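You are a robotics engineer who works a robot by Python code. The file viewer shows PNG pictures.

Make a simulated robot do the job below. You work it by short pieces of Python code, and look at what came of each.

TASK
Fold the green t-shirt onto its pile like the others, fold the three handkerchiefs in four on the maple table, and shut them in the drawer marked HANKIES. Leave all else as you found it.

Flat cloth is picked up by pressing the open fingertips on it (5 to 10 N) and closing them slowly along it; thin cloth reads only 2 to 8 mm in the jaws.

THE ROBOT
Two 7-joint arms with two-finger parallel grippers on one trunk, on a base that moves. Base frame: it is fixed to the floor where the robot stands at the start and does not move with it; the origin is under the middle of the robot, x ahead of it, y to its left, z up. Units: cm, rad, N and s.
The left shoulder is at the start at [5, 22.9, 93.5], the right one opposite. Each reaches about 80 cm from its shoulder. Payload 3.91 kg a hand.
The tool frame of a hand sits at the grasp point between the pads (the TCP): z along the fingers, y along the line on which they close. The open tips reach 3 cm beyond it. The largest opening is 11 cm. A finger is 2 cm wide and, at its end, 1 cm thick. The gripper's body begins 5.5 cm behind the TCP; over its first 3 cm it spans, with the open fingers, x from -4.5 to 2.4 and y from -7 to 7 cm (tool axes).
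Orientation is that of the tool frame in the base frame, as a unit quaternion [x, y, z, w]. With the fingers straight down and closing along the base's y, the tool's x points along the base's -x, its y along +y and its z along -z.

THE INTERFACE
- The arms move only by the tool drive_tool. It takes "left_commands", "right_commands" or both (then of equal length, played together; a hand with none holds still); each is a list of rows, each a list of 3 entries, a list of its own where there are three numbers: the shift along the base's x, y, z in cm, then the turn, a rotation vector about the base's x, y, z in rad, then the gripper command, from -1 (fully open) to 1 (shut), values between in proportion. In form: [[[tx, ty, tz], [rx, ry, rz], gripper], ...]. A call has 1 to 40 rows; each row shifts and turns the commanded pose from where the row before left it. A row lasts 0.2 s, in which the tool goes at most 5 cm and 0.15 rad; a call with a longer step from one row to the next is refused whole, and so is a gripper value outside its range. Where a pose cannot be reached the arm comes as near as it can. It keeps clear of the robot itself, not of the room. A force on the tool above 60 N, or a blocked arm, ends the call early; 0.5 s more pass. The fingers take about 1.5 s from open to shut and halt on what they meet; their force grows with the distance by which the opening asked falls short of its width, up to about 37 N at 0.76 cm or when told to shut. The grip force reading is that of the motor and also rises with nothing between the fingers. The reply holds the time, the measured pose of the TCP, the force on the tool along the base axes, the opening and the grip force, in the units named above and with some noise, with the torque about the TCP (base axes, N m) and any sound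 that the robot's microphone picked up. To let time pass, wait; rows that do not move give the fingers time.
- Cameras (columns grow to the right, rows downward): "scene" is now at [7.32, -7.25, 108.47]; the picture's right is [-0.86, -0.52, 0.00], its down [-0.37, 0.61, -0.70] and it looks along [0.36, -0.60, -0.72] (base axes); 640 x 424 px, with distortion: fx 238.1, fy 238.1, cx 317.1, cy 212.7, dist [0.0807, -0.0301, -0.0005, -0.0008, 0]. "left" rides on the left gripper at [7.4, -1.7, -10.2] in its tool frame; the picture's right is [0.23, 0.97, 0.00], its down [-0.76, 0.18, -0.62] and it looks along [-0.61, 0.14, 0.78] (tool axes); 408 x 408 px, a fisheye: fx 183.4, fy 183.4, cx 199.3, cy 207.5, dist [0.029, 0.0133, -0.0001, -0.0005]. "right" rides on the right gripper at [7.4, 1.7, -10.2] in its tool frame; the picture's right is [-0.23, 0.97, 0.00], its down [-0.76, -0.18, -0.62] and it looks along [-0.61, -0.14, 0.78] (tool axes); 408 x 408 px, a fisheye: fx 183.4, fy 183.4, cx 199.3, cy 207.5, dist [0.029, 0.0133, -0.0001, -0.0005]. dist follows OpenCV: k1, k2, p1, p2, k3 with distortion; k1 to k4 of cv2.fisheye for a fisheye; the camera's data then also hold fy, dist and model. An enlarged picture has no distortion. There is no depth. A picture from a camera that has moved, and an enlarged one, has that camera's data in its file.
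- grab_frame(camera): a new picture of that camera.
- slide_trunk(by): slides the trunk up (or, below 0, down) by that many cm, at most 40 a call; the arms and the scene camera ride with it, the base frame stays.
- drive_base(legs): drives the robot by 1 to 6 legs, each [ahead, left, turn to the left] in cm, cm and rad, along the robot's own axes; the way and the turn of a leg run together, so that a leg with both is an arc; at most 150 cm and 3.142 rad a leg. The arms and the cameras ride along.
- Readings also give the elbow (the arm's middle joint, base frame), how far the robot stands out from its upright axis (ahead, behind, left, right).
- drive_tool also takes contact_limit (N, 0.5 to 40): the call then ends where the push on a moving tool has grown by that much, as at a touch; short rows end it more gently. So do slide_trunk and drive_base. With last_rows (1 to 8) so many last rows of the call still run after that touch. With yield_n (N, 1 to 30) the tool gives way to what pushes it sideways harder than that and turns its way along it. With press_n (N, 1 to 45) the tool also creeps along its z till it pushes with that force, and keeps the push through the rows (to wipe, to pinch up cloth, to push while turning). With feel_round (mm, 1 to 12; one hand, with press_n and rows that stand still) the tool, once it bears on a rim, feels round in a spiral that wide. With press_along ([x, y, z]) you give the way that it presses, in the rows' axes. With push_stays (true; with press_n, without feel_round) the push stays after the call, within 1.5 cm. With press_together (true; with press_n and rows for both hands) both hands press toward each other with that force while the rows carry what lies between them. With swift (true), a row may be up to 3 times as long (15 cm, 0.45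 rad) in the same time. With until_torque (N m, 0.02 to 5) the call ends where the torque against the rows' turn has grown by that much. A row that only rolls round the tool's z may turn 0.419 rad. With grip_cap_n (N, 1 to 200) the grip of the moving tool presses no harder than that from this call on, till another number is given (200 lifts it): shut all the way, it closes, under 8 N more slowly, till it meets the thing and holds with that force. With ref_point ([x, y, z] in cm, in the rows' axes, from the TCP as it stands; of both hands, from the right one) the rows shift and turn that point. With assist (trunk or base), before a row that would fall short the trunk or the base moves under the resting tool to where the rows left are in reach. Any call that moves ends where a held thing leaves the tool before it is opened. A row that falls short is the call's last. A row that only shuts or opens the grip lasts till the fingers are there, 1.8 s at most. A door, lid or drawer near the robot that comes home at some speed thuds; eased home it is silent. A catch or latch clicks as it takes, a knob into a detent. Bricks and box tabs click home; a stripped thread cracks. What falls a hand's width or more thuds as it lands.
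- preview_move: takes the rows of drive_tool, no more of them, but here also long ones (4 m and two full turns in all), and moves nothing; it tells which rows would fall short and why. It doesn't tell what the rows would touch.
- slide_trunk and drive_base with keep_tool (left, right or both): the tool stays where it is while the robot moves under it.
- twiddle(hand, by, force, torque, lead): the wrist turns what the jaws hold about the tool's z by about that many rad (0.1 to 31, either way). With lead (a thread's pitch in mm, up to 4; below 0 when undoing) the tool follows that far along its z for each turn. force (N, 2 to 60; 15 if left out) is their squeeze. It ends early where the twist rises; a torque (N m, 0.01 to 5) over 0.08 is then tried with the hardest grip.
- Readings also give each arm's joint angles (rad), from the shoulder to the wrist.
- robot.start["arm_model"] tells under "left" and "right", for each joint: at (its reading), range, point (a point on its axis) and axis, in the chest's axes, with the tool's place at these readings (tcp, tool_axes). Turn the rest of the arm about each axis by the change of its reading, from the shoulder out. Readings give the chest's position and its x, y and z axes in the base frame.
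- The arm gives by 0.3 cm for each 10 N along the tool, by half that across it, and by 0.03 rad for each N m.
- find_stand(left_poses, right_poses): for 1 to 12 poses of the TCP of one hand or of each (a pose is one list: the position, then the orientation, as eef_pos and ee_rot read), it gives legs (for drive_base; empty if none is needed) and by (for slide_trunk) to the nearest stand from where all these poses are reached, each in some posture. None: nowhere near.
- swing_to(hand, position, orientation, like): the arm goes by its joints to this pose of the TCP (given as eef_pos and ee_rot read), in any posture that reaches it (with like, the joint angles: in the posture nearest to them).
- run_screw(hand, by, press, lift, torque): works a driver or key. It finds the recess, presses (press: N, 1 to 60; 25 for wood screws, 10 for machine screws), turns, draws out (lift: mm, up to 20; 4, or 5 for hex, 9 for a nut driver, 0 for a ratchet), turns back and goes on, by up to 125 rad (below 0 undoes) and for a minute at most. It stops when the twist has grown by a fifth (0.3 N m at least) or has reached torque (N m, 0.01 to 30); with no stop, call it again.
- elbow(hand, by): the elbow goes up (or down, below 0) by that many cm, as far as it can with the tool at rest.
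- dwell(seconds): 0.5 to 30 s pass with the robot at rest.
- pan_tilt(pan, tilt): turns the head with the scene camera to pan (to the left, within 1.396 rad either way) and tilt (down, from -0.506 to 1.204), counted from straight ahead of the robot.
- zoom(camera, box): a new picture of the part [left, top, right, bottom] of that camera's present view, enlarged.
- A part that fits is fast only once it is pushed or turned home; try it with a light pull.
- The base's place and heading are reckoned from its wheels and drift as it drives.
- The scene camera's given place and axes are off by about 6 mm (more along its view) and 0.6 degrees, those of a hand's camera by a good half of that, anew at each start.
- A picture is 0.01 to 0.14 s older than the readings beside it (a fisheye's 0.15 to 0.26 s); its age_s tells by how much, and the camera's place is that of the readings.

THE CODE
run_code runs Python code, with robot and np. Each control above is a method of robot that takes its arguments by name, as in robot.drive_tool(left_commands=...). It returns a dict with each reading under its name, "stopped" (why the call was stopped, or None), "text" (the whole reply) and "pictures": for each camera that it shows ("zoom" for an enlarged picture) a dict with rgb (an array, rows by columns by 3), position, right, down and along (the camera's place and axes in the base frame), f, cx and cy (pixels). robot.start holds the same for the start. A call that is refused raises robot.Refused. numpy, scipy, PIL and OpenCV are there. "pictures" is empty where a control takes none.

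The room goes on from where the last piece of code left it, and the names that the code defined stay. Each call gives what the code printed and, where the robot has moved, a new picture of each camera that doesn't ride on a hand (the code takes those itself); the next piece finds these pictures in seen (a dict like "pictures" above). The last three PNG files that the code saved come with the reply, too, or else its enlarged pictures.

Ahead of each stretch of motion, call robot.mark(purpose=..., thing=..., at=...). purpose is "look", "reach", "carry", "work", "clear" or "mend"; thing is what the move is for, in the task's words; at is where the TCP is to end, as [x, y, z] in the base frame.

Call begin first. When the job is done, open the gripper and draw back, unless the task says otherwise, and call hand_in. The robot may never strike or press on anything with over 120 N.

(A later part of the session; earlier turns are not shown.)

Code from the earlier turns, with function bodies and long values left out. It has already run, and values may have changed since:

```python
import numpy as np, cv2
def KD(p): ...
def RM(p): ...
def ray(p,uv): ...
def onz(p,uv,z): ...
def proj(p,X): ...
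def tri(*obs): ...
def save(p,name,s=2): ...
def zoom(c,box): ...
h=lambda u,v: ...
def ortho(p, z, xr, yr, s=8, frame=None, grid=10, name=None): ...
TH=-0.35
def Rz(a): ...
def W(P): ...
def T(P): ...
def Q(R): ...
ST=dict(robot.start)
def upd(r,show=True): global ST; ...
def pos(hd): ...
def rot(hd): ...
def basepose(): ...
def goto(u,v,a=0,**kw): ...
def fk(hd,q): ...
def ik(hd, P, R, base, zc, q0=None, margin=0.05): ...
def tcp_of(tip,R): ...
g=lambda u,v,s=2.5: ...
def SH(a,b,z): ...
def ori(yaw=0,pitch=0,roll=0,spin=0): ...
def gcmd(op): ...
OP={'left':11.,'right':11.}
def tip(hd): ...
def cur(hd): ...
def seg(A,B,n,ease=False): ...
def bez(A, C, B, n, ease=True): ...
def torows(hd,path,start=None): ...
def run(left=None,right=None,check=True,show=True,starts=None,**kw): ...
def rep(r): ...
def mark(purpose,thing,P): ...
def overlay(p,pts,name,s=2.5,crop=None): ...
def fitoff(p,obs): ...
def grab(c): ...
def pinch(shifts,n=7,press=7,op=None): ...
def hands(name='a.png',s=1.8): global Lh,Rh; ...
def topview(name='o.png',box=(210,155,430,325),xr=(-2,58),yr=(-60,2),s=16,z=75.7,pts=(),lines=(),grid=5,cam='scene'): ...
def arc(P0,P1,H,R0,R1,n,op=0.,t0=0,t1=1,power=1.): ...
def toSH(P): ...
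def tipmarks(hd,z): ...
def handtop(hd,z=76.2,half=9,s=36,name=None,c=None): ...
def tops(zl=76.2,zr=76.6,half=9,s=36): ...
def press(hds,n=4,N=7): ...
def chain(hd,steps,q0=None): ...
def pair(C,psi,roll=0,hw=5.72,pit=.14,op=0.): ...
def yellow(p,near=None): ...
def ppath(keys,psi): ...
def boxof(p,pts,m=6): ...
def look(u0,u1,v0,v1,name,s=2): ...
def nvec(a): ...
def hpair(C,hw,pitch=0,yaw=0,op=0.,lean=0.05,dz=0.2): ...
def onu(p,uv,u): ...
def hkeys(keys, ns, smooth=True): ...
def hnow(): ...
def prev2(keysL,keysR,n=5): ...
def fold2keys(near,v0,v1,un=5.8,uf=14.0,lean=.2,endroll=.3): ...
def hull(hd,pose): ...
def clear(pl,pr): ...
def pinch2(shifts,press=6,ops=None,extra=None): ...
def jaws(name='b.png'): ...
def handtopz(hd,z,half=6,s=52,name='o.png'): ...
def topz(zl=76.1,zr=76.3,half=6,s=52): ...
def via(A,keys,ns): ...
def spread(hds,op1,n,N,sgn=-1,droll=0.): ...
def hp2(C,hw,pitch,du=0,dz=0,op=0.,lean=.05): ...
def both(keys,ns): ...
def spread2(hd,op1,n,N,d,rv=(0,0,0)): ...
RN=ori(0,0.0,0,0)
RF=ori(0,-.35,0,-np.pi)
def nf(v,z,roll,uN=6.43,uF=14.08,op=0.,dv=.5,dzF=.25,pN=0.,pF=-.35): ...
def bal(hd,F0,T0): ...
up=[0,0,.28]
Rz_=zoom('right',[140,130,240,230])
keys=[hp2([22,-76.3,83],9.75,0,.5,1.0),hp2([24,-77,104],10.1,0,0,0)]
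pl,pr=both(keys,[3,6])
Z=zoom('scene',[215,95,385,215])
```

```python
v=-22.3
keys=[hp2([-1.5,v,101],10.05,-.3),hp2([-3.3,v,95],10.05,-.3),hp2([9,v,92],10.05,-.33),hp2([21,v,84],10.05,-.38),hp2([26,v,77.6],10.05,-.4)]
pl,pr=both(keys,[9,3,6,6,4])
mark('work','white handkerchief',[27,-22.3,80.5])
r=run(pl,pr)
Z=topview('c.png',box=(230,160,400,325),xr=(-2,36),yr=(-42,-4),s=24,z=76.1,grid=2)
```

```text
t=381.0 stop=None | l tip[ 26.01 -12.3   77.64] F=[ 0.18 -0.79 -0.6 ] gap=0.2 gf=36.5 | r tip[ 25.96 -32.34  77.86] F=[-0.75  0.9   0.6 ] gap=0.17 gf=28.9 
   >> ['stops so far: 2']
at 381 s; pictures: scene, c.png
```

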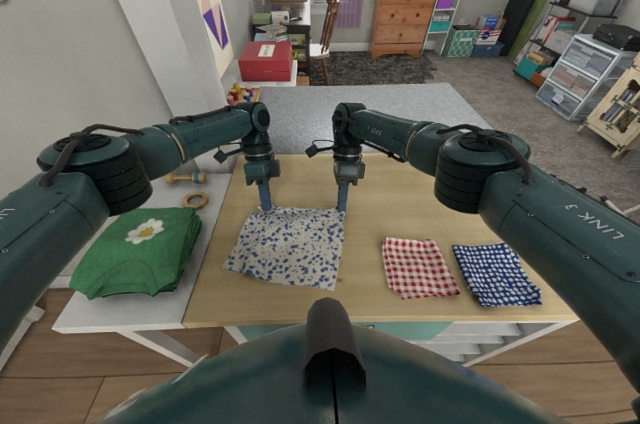

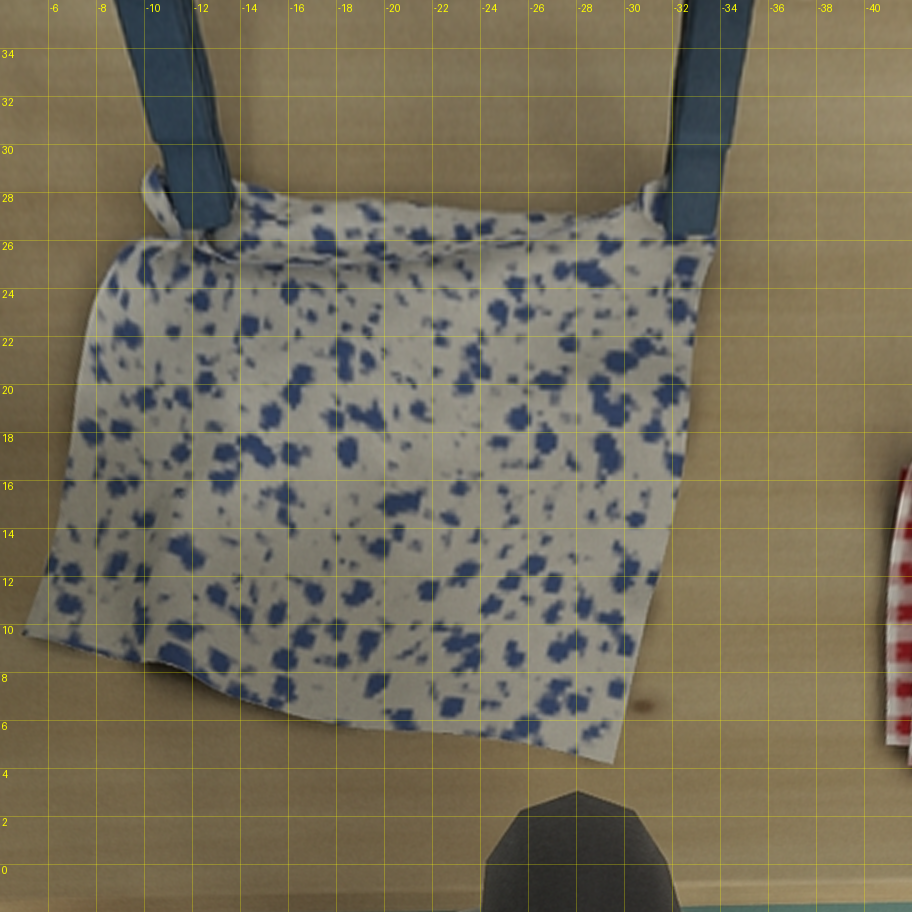

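```python
mark('clear','white handkerchief',[32,-22,82])
A=cur('left');B=cur('right')
pl=via(A,[(A[0]+[.8,.1,0],A[1],2.8),(A[0]+[5.5,.3,-.3],ori(0,-.22,-.05,-np.pi/2),3.4),(A[0]+[7,.5,2.0],ori(0,-.1,-.05,-np.pi/2),3.4)],[3,4,2])
pr=via(B,[(B[0]+[.8,-.1,0],B[1],2.6),(B[0]+[3.6,-.6,-.3],ori(0,-.25,.05,-np.pi/2),3.4),(B[0]+[4.6,-1,1.8],ori(0,-.15,.05,-np.pi/2),3.4)],[3,4,2])
r=run(pl,pr)
Z=topview('c.png',box=(230,160,400,325),xr=(-2,36),yr=(-42,-4),s=24,z=76.1,grid=2)
topz(76.2,76.3,9,40)
```

```text
t=383.2 stop=None | l tip[ 33.01 -11.68  79.6 ] F=[ 0.51 -0.24 -0.6 ] gap=3.4 gf=0.0 | r tip[ 30.55 -33.36  79.61] F=[-0.44  0.05  0.1 ] gap=3.43 gf=0.0 
   >> ['stops so far: 2']
at 383 s; pictures: scene, c.png, o.png
```

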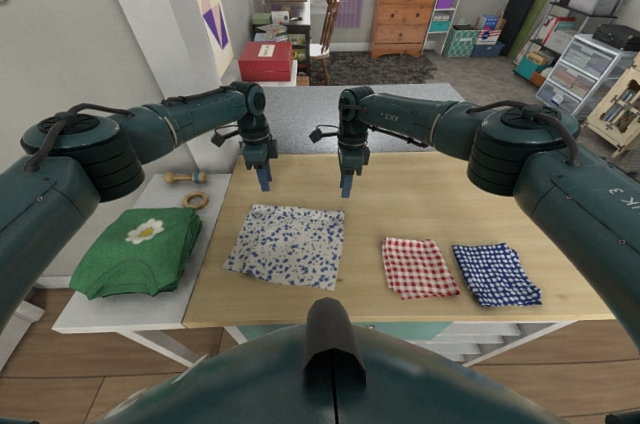

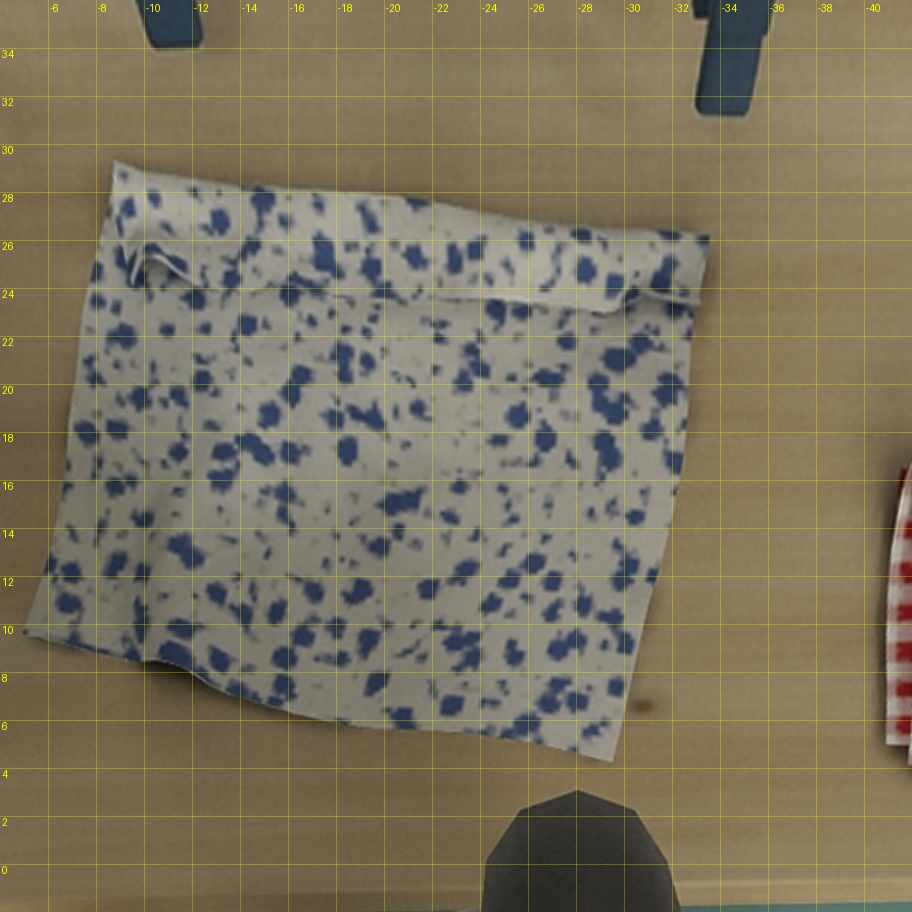

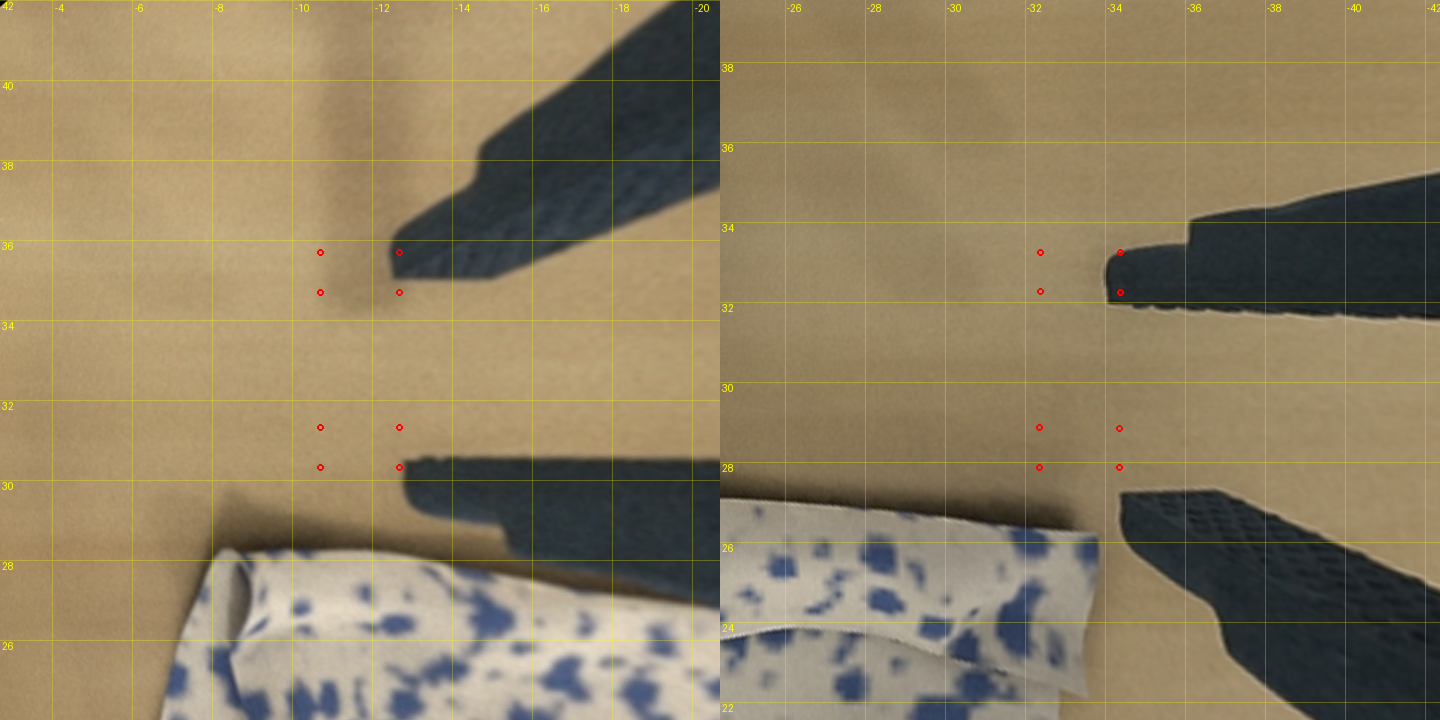

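```python
mark('mend','white handkerchief',[21.5,-21.3,80])
RSl=ori(-.15,.025,0,-np.pi/2); RSr=ori(-.12,.025,0,-np.pi/2)
pl=via(cur('left'),[(np.array([24,-11,80.2]),RSl,1.8),(np.array([22.0,-10.6,78.0]),RSl,1.4)],[4,2])
pr=via(cur('right'),[(np.array([22.5,-31.3,80.2]),RSr,1.8),(np.array([20.4,-30.9,78.0]),RSr,1.4)],[4,2])
r=run(pl,pr)
topz(76.2,76.3,8,45)
Lz=zoom('left',[115,110,275,270]);Rz_=zoom('right',[100,100,260,260]); save(np.hstack([Lz['rgb'],Rz_['rgb']]),'b.png',1.8)
```

```text
t=385.2 stop=None | l tip[ 21.96 -10.67  77.97] F=[ 0.45 -0.37 -0.7 ] gap=1.39 gf=0.2 | r tip[ 20.41 -30.85  77.98] F=[-0.17  0.47 -0.1 ] gap=1.39 gf=0.1 
   >> ['stops so far: 2']
at 385 s; pictures: scene, o.png, b.png
```

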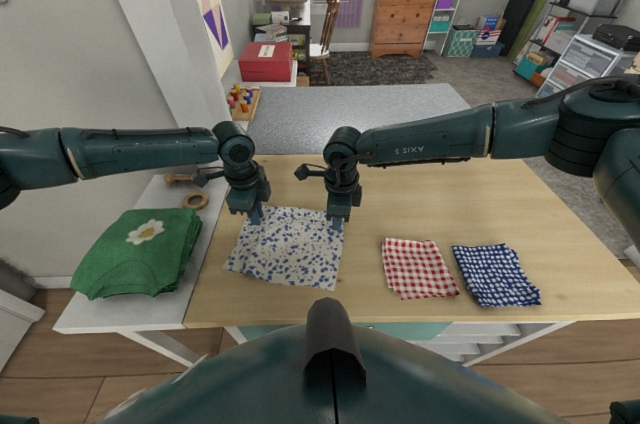

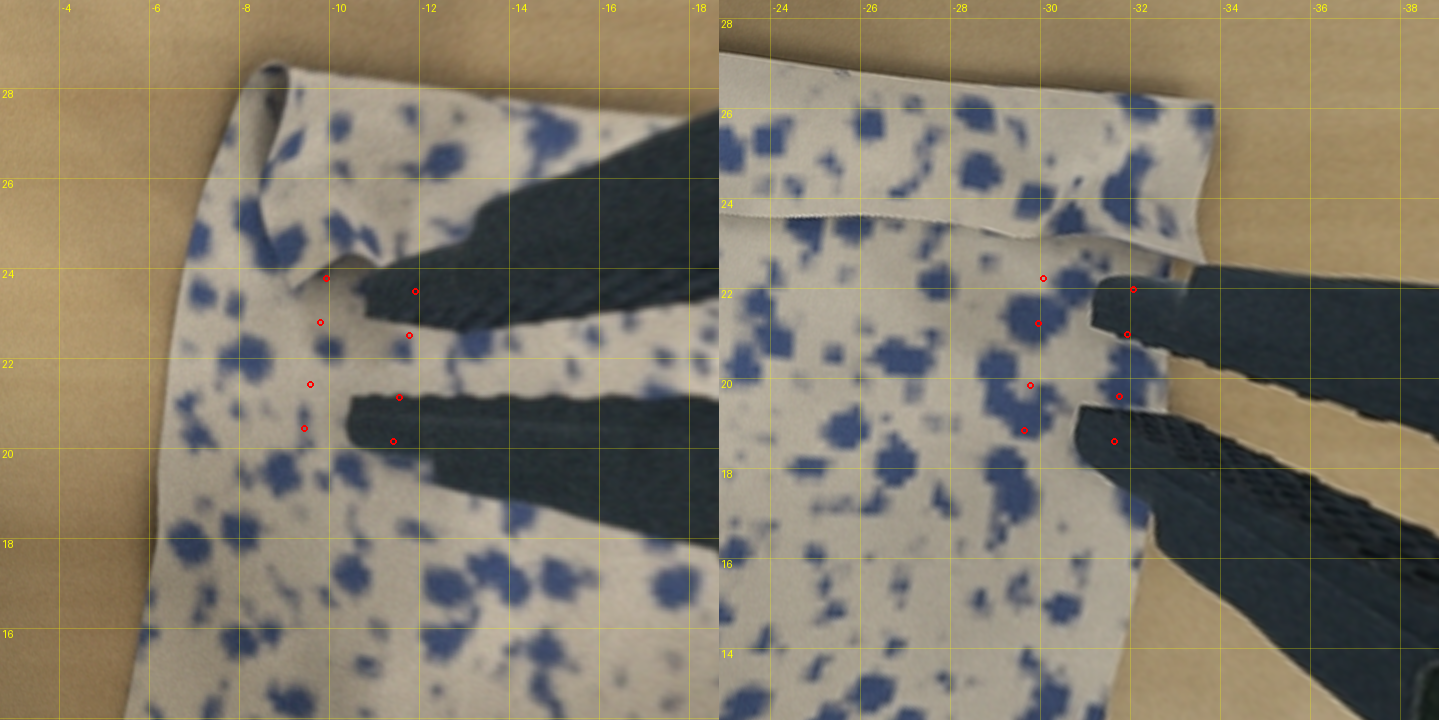

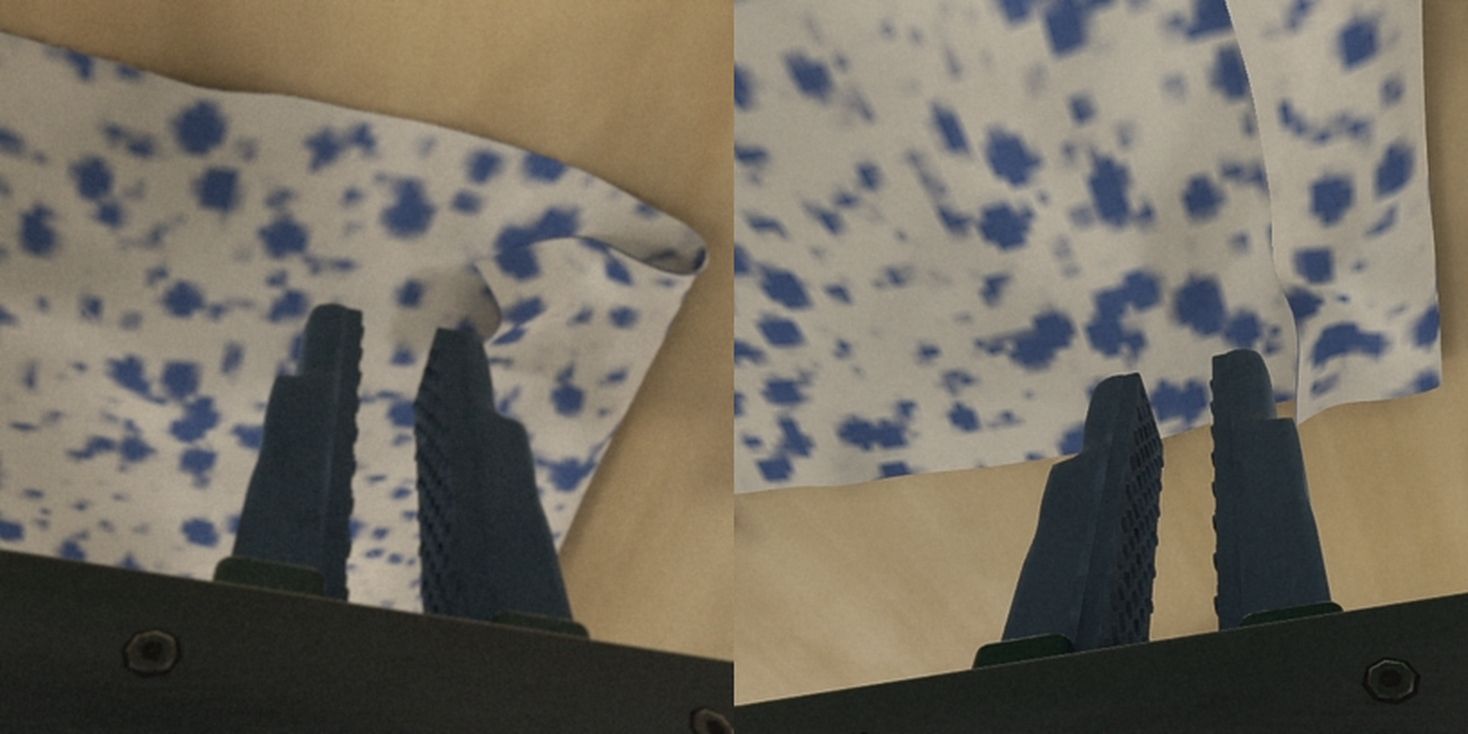

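```python
mark('work','white handkerchief',[25.5,-21.7,79.2])
run(seg(cur('left'),(np.array([21.7,-10.2,76.15]),RSl,1.4),2),seg(cur('right'),(np.array([20.5,-31.2,76.3]),RSr,1.4),2))
press(['left','right'],3,5)
n=12; a={}
for hd,yw in(('left',-.15),('right',-.12)):
    d=np.array([np.cos(yw),np.sin(yw),0]); ax=np.cross([0,0,1],d); op1=10.6; o=1.4
    a[hd+'_commands']=[[(Rz(TH)@(d*(op1-o)/2/n)).tolist(),(Rz(TH)@(ax*(0.004 if i<4 else 0))).tolist(),gcmd(o+(op1-o)*(i+1)/n)] for i in range(n)]; OP[hd]=op1
upd(robot.drive_tool(**a,press_n=5,press_along=[0,0,-1]))
topz(76.2,76.3,9,40)
Z=topview('c.png',box=(230,160,400,325),xr=(-2,38),yr=(-42,-2),s=22,z=76.1,grid=2)
```

```text
t=386.1 stop=None | l tip[ 21.73 -10.17  76.21] F=[ 0.64 -0.3  -0.4 ] gap=1.39 gf=0.0 | r tip[ 20.51 -31.3   76.33] F=[-0.35  0.09 -0.1 ] gap=1.39 gf=0.0 
   >> ['stops so far: 2']
t=386.8 stop=None | l tip[ 21.73 -10.18  76.03] F=[-0.74  0.58  8.  ] gap=1.39 gf=0.5 | r tip[ 20.49 -31.18  76.18] F=[-0.19 -0.07  5.8 ] gap=1.39 gf=0.0 
   >> ['stops so far: 2']
t=389.6 stop=None | l tip[ 26.14 -10.83  76.01] F=[-1.26 -0.35  4.7 ] gap=10.63 gf=0.7 | r tip[ 24.82 -31.68  76.21] F=[-1.33  0.15  5.  ] gap=10.63 gf=0.2 
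   >> ['stops so far: 2']
at 390 s; pictures: scene, o.png, c.png
```

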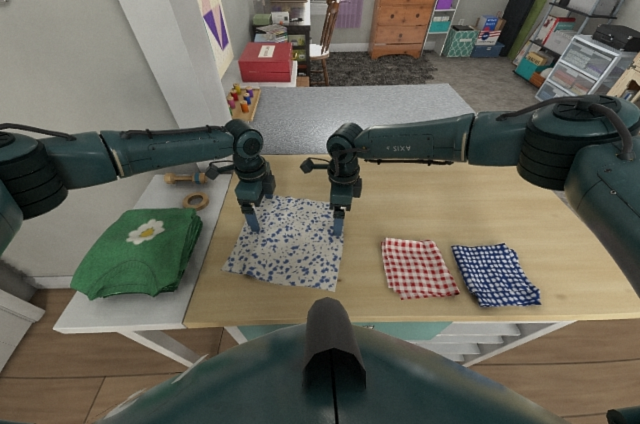

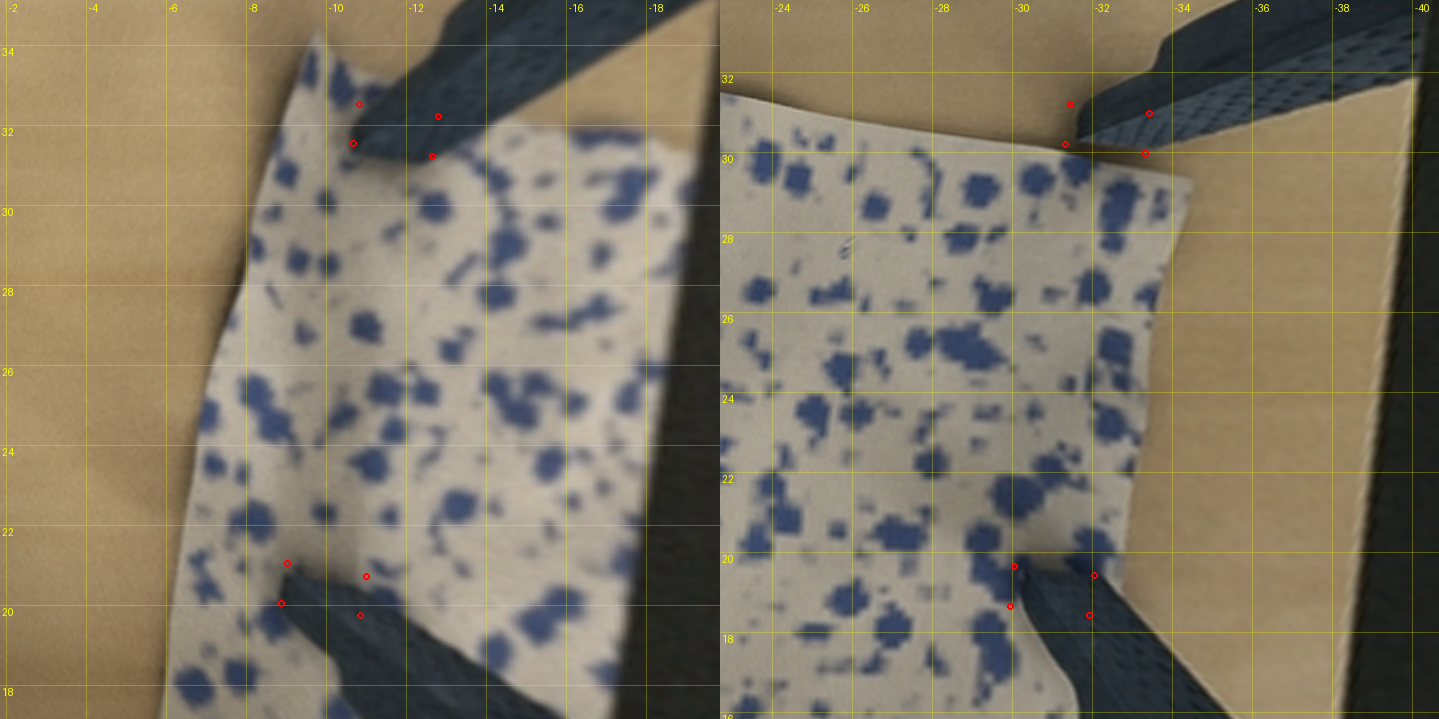

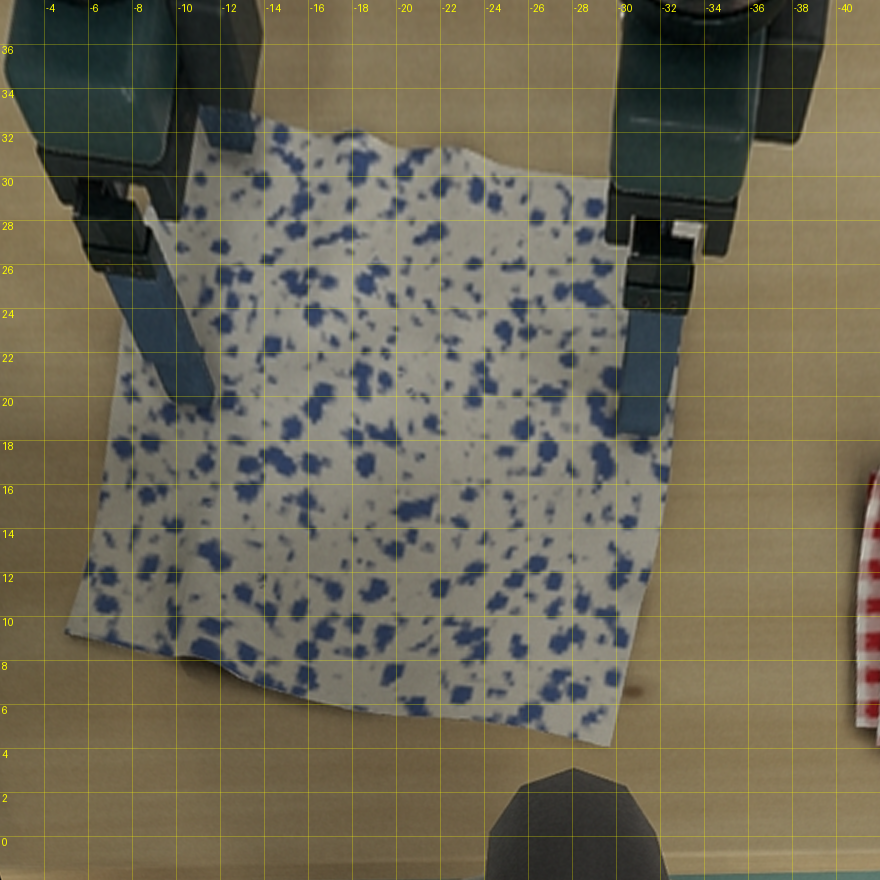

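```python
mark('reach','white handkerchief',[19.3,-19.3,79.2])
RLh=ori(-.2,0,-.01,-np.pi/2); RRh=ori(-.2,0,.01,-np.pi/2)
A=cur('left');B=cur('right')
pl=via(A,[(A[0]+[-.3,0,2.0],A[1],10.),(np.array([21.7,-8.0,78]),RLh,3.6),(np.array([21.6,-7.95,77.0]),RLh,3.3)],[2,5,1])
pr=via(B,[(B[0]+[-.5,0,2.0],B[1],10.),(np.array([17.3,-30.75,78.2]),RRh,3.6),(np.array([17.1,-30.75,77.2]),RRh,3.3)],[2,5,1])
r=run(pl,pr)
topz(76.1,76.2,8,45)
```

```text
t=391.7 stop=None | l tip[21.6  -7.96 76.73] F=[ 0.27 -0.44 -0.3 ] gap=3.3 gf=0.1 | r tip[ 17.27 -30.8   76.98] F=[-0.38  0.18  0.1 ] gap=3.3 gf=0.1 
   >> ['stops so far: 2']
at 392 s; pictures: scene, o.png
```

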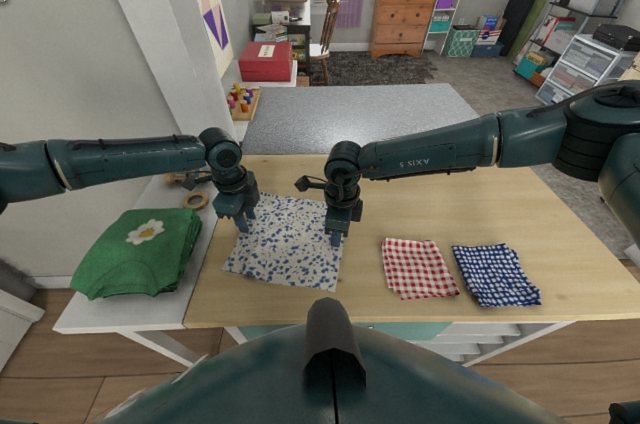

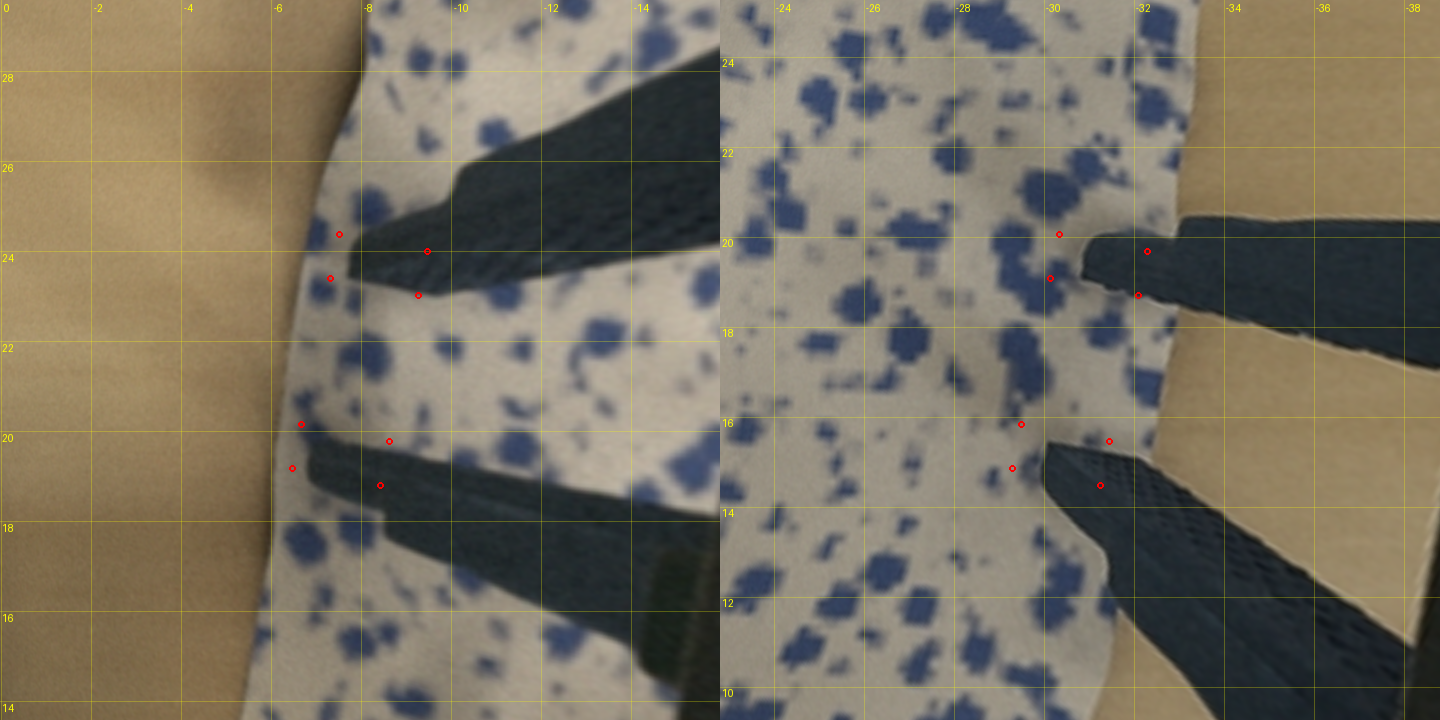

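```python
run(seg(cur('left'),(np.array([21.35,-7.9,76.12]),RLh,3.3),1),seg(cur('right'),(np.array([16.85,-31.0,76.3]),RRh,3.3),1))
Z0={hd:(np.array(ST[hd+'_contact_force']),np.array(ST[hd+'_wrist_torque'])) for hd in('left','right')}
press(['left','right'],3,7)
print([bal(hd,*Z0[hd]) for hd in Z0])
mark('work','white handkerchief',[19.1,-19.5,79.2])
pinch({'left':[0,0,0],'right':[0,0,0]},n=5,press=7)
jaws()
Z=topview('c.png',box=(230,160,400,325),xr=(-2,38),yr=(-42,-2),s=22,z=76.1,grid=2)
```

```text
t=392.4 stop=None | l tip[21.44 -7.88 76.05] F=[ 0.58 -0.43  0.3 ] gap=3.3 gf=0.1 | r tip[ 16.83 -31.07  76.22] F=[-0.35  0.09 -0.2 ] gap=3.3 gf=0.0 
   >> ['stops so far: 2']
t=393.1 stop=None | l tip[21.45 -7.88 76.03] F=[0.39 0.68 7.8 ] gap=3.3 gf=0.3 | r tip[ 16.83 -31.04  76.17] F=[-0.26 -1.05  8.4 ] gap=3.27 gf=0.1 
   >> ['stops so far: 2']
[(7.5, array([-1.97,  0.54])), (8.6, array([-2.33,  0.52]))]
t=395.8 stop=None | l tip[21.46 -7.95 75.99] F=[-0.26 -0.74  6.6 ] gap=0.2 gf=32.2 | r tip[ 16.83 -30.97  76.16] F=[0.44 0.27 8.1 ] gap=0.17 gf=34.8 
   >> ['stops so far: 2']
at 396 s; pictures: scene, b.png, c.png
```

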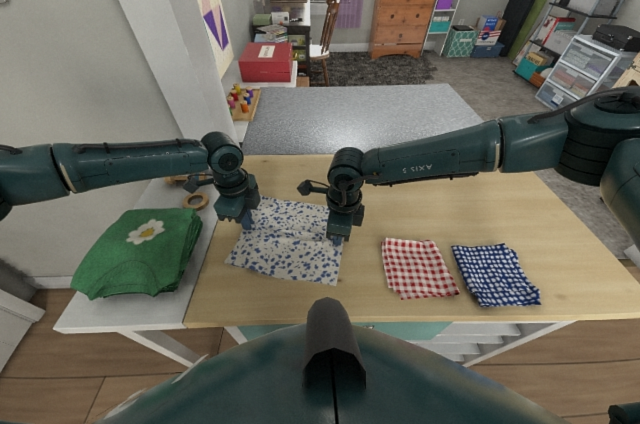

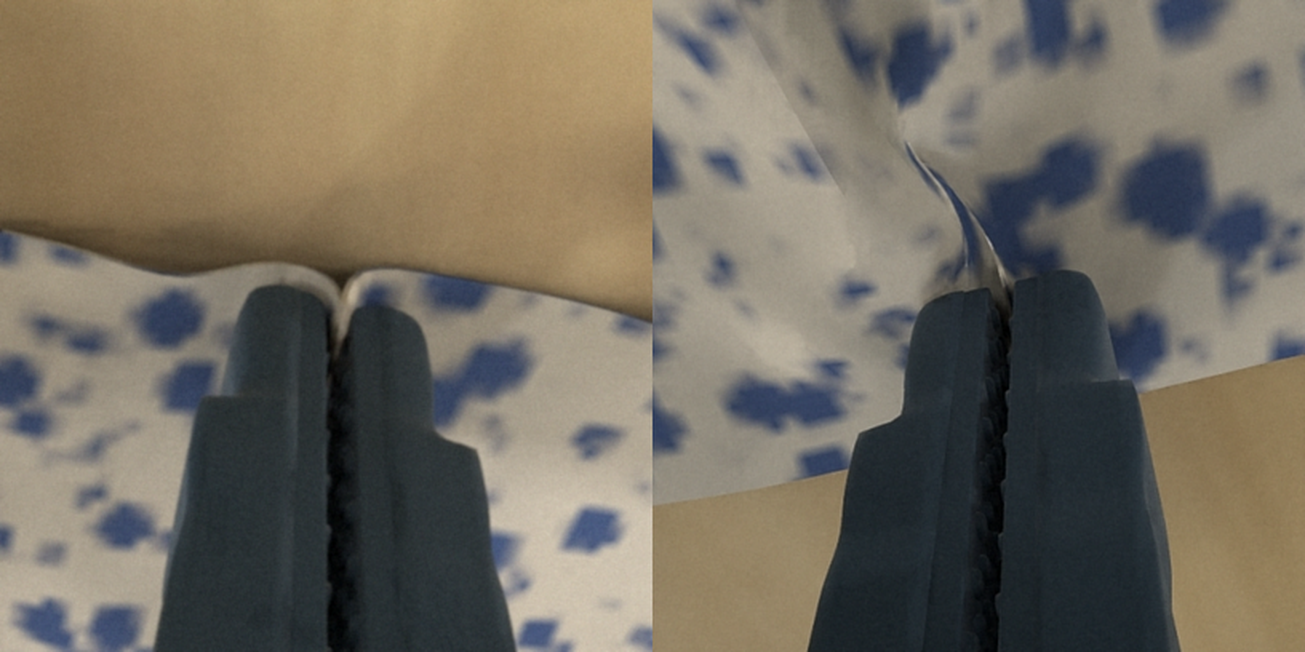

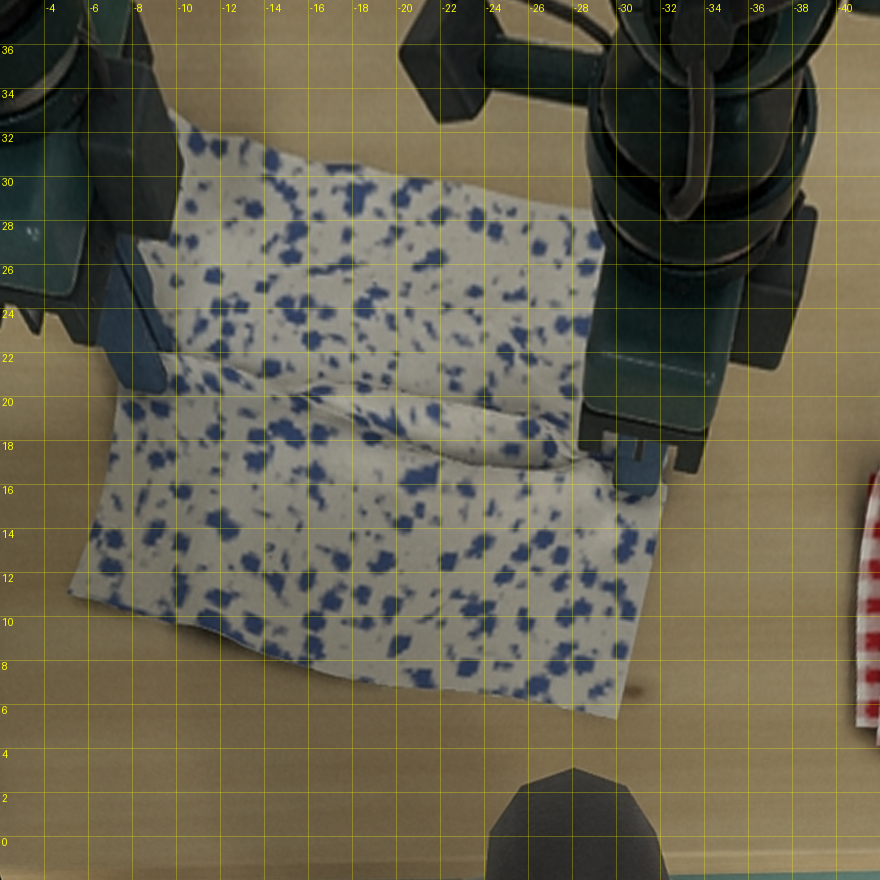

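```python
v=-21.5; hw=11.75
keys=[hp2([18,-19.8,82],11.6,-.05,3.6,0,lean=.02),hp2([11,-21,90],hw,-.15,1,0,lean=.02),hp2([-3.2,v,90.5],hw,-.3,0,0,lean=.02),hp2([-3.7,v,85],hw,-.3,lean=.02),hp2([5,v,84],hw,-.38,lean=.02),hp2([12,v,80.5],hw,-.45,lean=.02),hp2([15.2,v,77.3],hw,-.5,lean=.02)]
pl,pr=both(keys,[3,4,6,4,5,4,3])
print([round(float(np.linalg.norm(a[0]-b[0])),1) for a,b in zip(pl,pr)])
mark('work','white handkerchief',[16.5,-21.5,80])
r=run(pl,pr)
Z=topview('c.png',box=(230,200,400,325),xr=(-2,22),yr=(-42,-4),s=28,z=76.2,grid=2)
hands('a.png')
```

```text
[23.5, 23.5, 23.5, 23.5, 23.5, 23.5, 23.5, 23.5, 23.5, 23.5, 23.5, 23.5, 23.5, 23.5, 23.5, 23.5, 23.5, 23.5, 23.5, 23.5, 23.5, 23.5, 23.5, 23.5, 23.5, 23.5, 23.5, 23.5, 23.5]
t=402.1 stop=None | l tip[15.13 -9.68 76.84] F=[ 0.01 -0.32 -0.6 ] gap=0.2 gf=32.0 | r tip[ 15.17 -33.28  77.1 ] F=[-1.46  0.21  0.7 ] gap=0.17 gf=34.2 
   >> ['stops so far: 2']
at 402 s; pictures: scene, c.png, a.png
```

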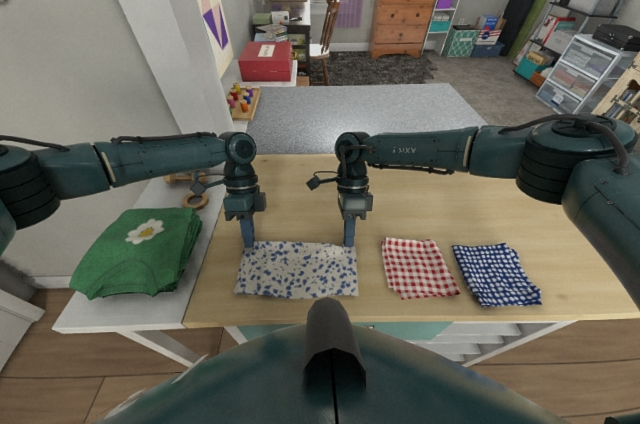

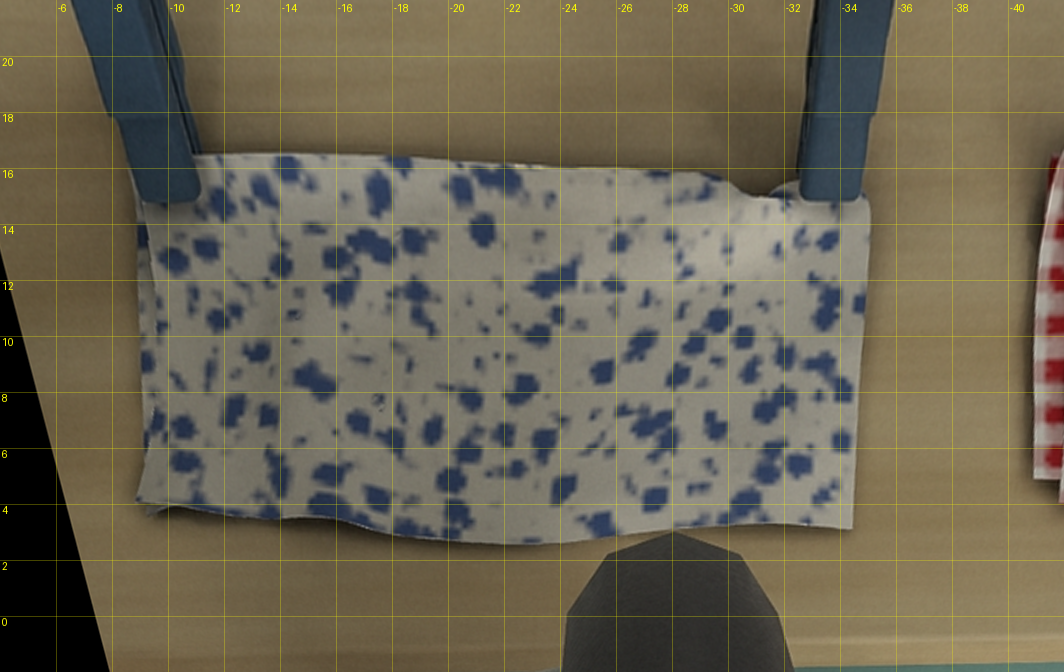

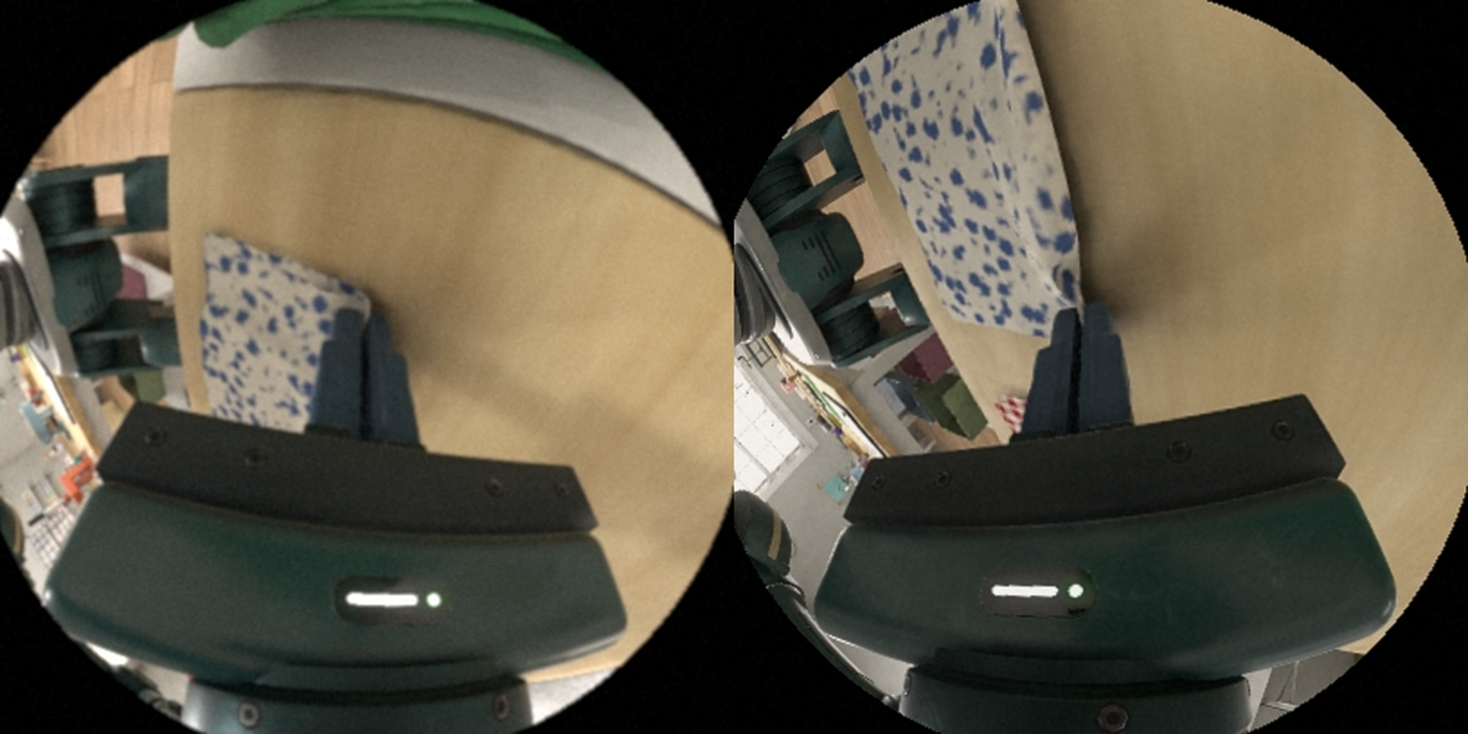

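```python
mark('reach','white handkerchief',[6.3,-21.7,80.5])
A=cur('left');B=cur('right')
kl=[(A[0]+[.7,0,.15],A[1],2.4),(A[0]+[3,0,1.6],A[1],3.2),(np.array([19,-13,83]),ori(0,-.4,0,-np.pi*.72),5.5),(np.array([14.8,-20.5,80.5]),ori(0,-.35,0,-np.pi*.97),8),(np.array([14.2,-21.2,78.0]),RF,8)]
kr=[(B[0]+[.7,0,.15],B[1],2.4),(B[0]+[3,0,1.6],B[1],3.2),(np.array([10,-32,83]),ori(0,-.2,0,-np.pi*.26),5.5),(np.array([6.0,-22.8,80.2]),ori(0,0,0,-.1),8),(np.array([6.2,-21.7,77.6]),RN,8)]
pl=via(A,kl,[2,2,6,6,2]); pr=via(B,kr,[2,2,6,6,2])
print(clear(pl,pr))
r=run(pl,pr)
Z=topview('c.png',box=(230,200,400,325),xr=(-2,22),yr=(-42,-4),s=28,z=76.2,grid=2)
topz(76.3,76.3,14,25)
```

```text
[9.9, 9.9, 9.9, 9.7, 8.3, 7.5, 7.6, 8.3, 9.3, 9.1, 7.5, 5.0, 3.5, 2.8, 3.0, 3.0, 2.8, 2.7]
t=406.3 stop=None | l tip[ 14.27 -21.22  78.03] F=[ 0.21 -0.56 -0.5 ] gap=7.95 gf=0.2 | r tip[  6.24 -21.72  77.59] F=[-0.63 -0.02 -0.5 ] gap=7.99 gf=0.0 
   >> ['stops so far: 2']
at 406 s; pictures: scene, c.png, o.png
```

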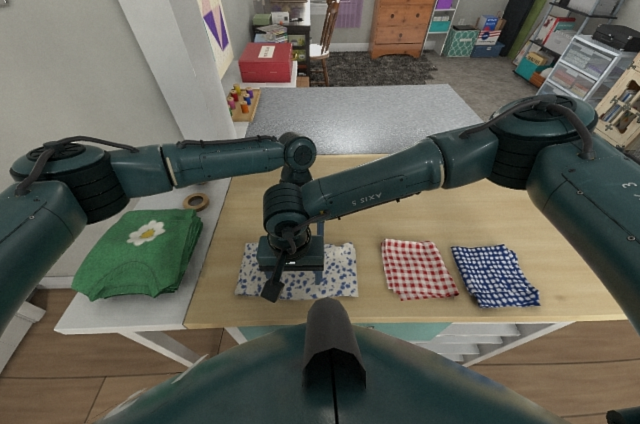

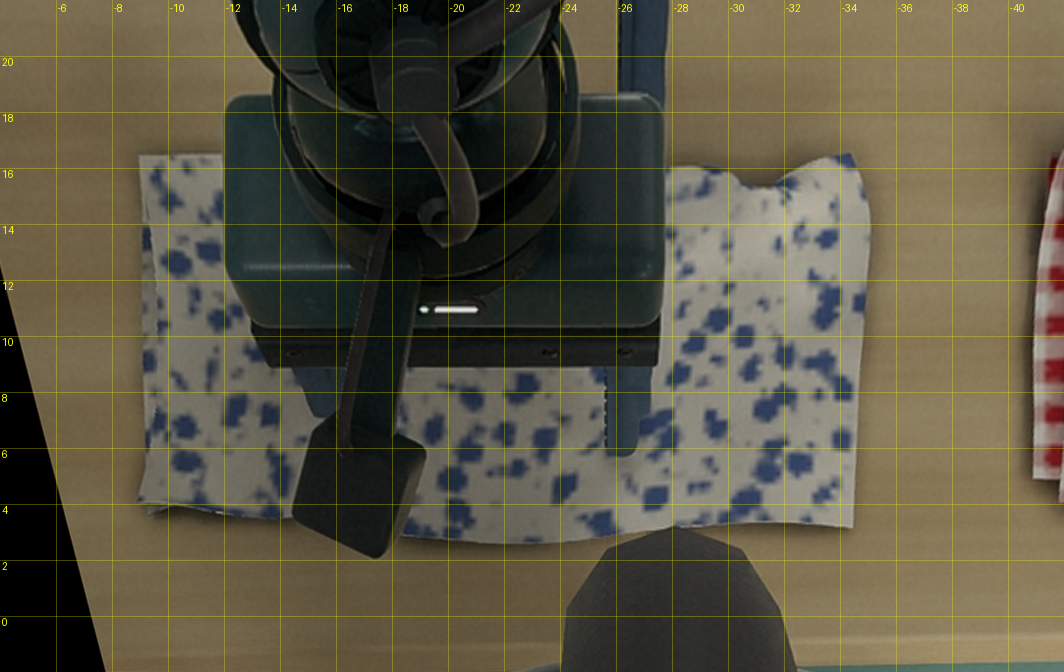

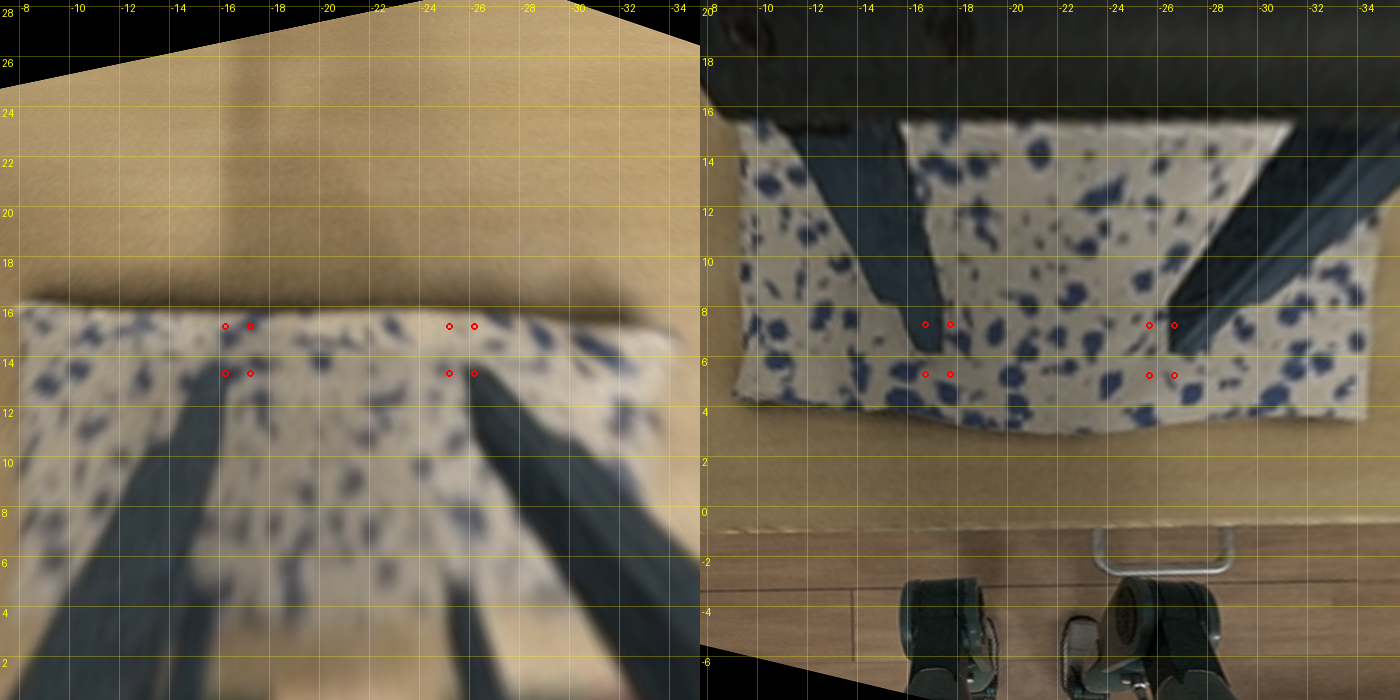

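```python
run(seg(cur('left'),(np.array([14.1,-21.15,76.5]),RF,8),2),seg(cur('right'),(np.array([6.3,-21.75,76.3]),RN,8),2))
Z0={hd:(np.array(ST[hd+'_contact_force']),np.array(ST[hd+'_wrist_torque'])) for hd in('left','right')}
press(['left','right'],3,6)
print([bal(hd,*Z0[hd]) for hd in Z0])
mark('work','white handkerchief',[6.3,-21.7,79.2])
pinch({'left':[0,0,0],'right':[0,0,0]},n=8,press=6)
Lz=zoom('left',[115,110,275,270]);Rz_=zoom('right',[100,100,260,260]); save(np.hstack([Lz['rgb'],Rz_['rgb']]),'b.png',1.8)
Z=topview('c.png',box=(230,200,400,325),xr=(-2,22),yr=(-42,-4),s=28,z=76.2,grid=2)
```

```text
t=407.3 stop=None | l tip[ 14.08 -21.15  76.44] F=[ 0.27 -0.44 -0.4 ] gap=7.95 gf=0.1 | r tip[  6.27 -21.7   76.34] F=[-0.1   0.28  0.  ] gap=7.99 gf=0.1 
   >> ['stops so far: 2']
t=408.0 stop=None | l tip[ 14.07 -21.13  76.35] F=[-0.95  1.14  8.4 ] gap=7.95 gf=0.1 | r tip[  6.29 -21.68  76.15] F=[ 0.39 -0.5   6.8 ] gap=7.99 gf=0.6 
   >> ['stops so far: 2']
[(8.8, array([0.96, 0.06])), (6.8, array([-1.27, -0.65]))]
t=425.8 stop=None | l tip[ 14.11 -21.13  76.35] F=[-0.97  0.61  7.9 ] gap=0.33 gf=13.2 | r tip[  6.36 -21.62  76.15] F=[-0.28  1.07  5.1 ] gap=0.82 gf=30.7 
   >> ['stops so far: 2']
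at 426 s; pictures: scene, b.png, c.png
```

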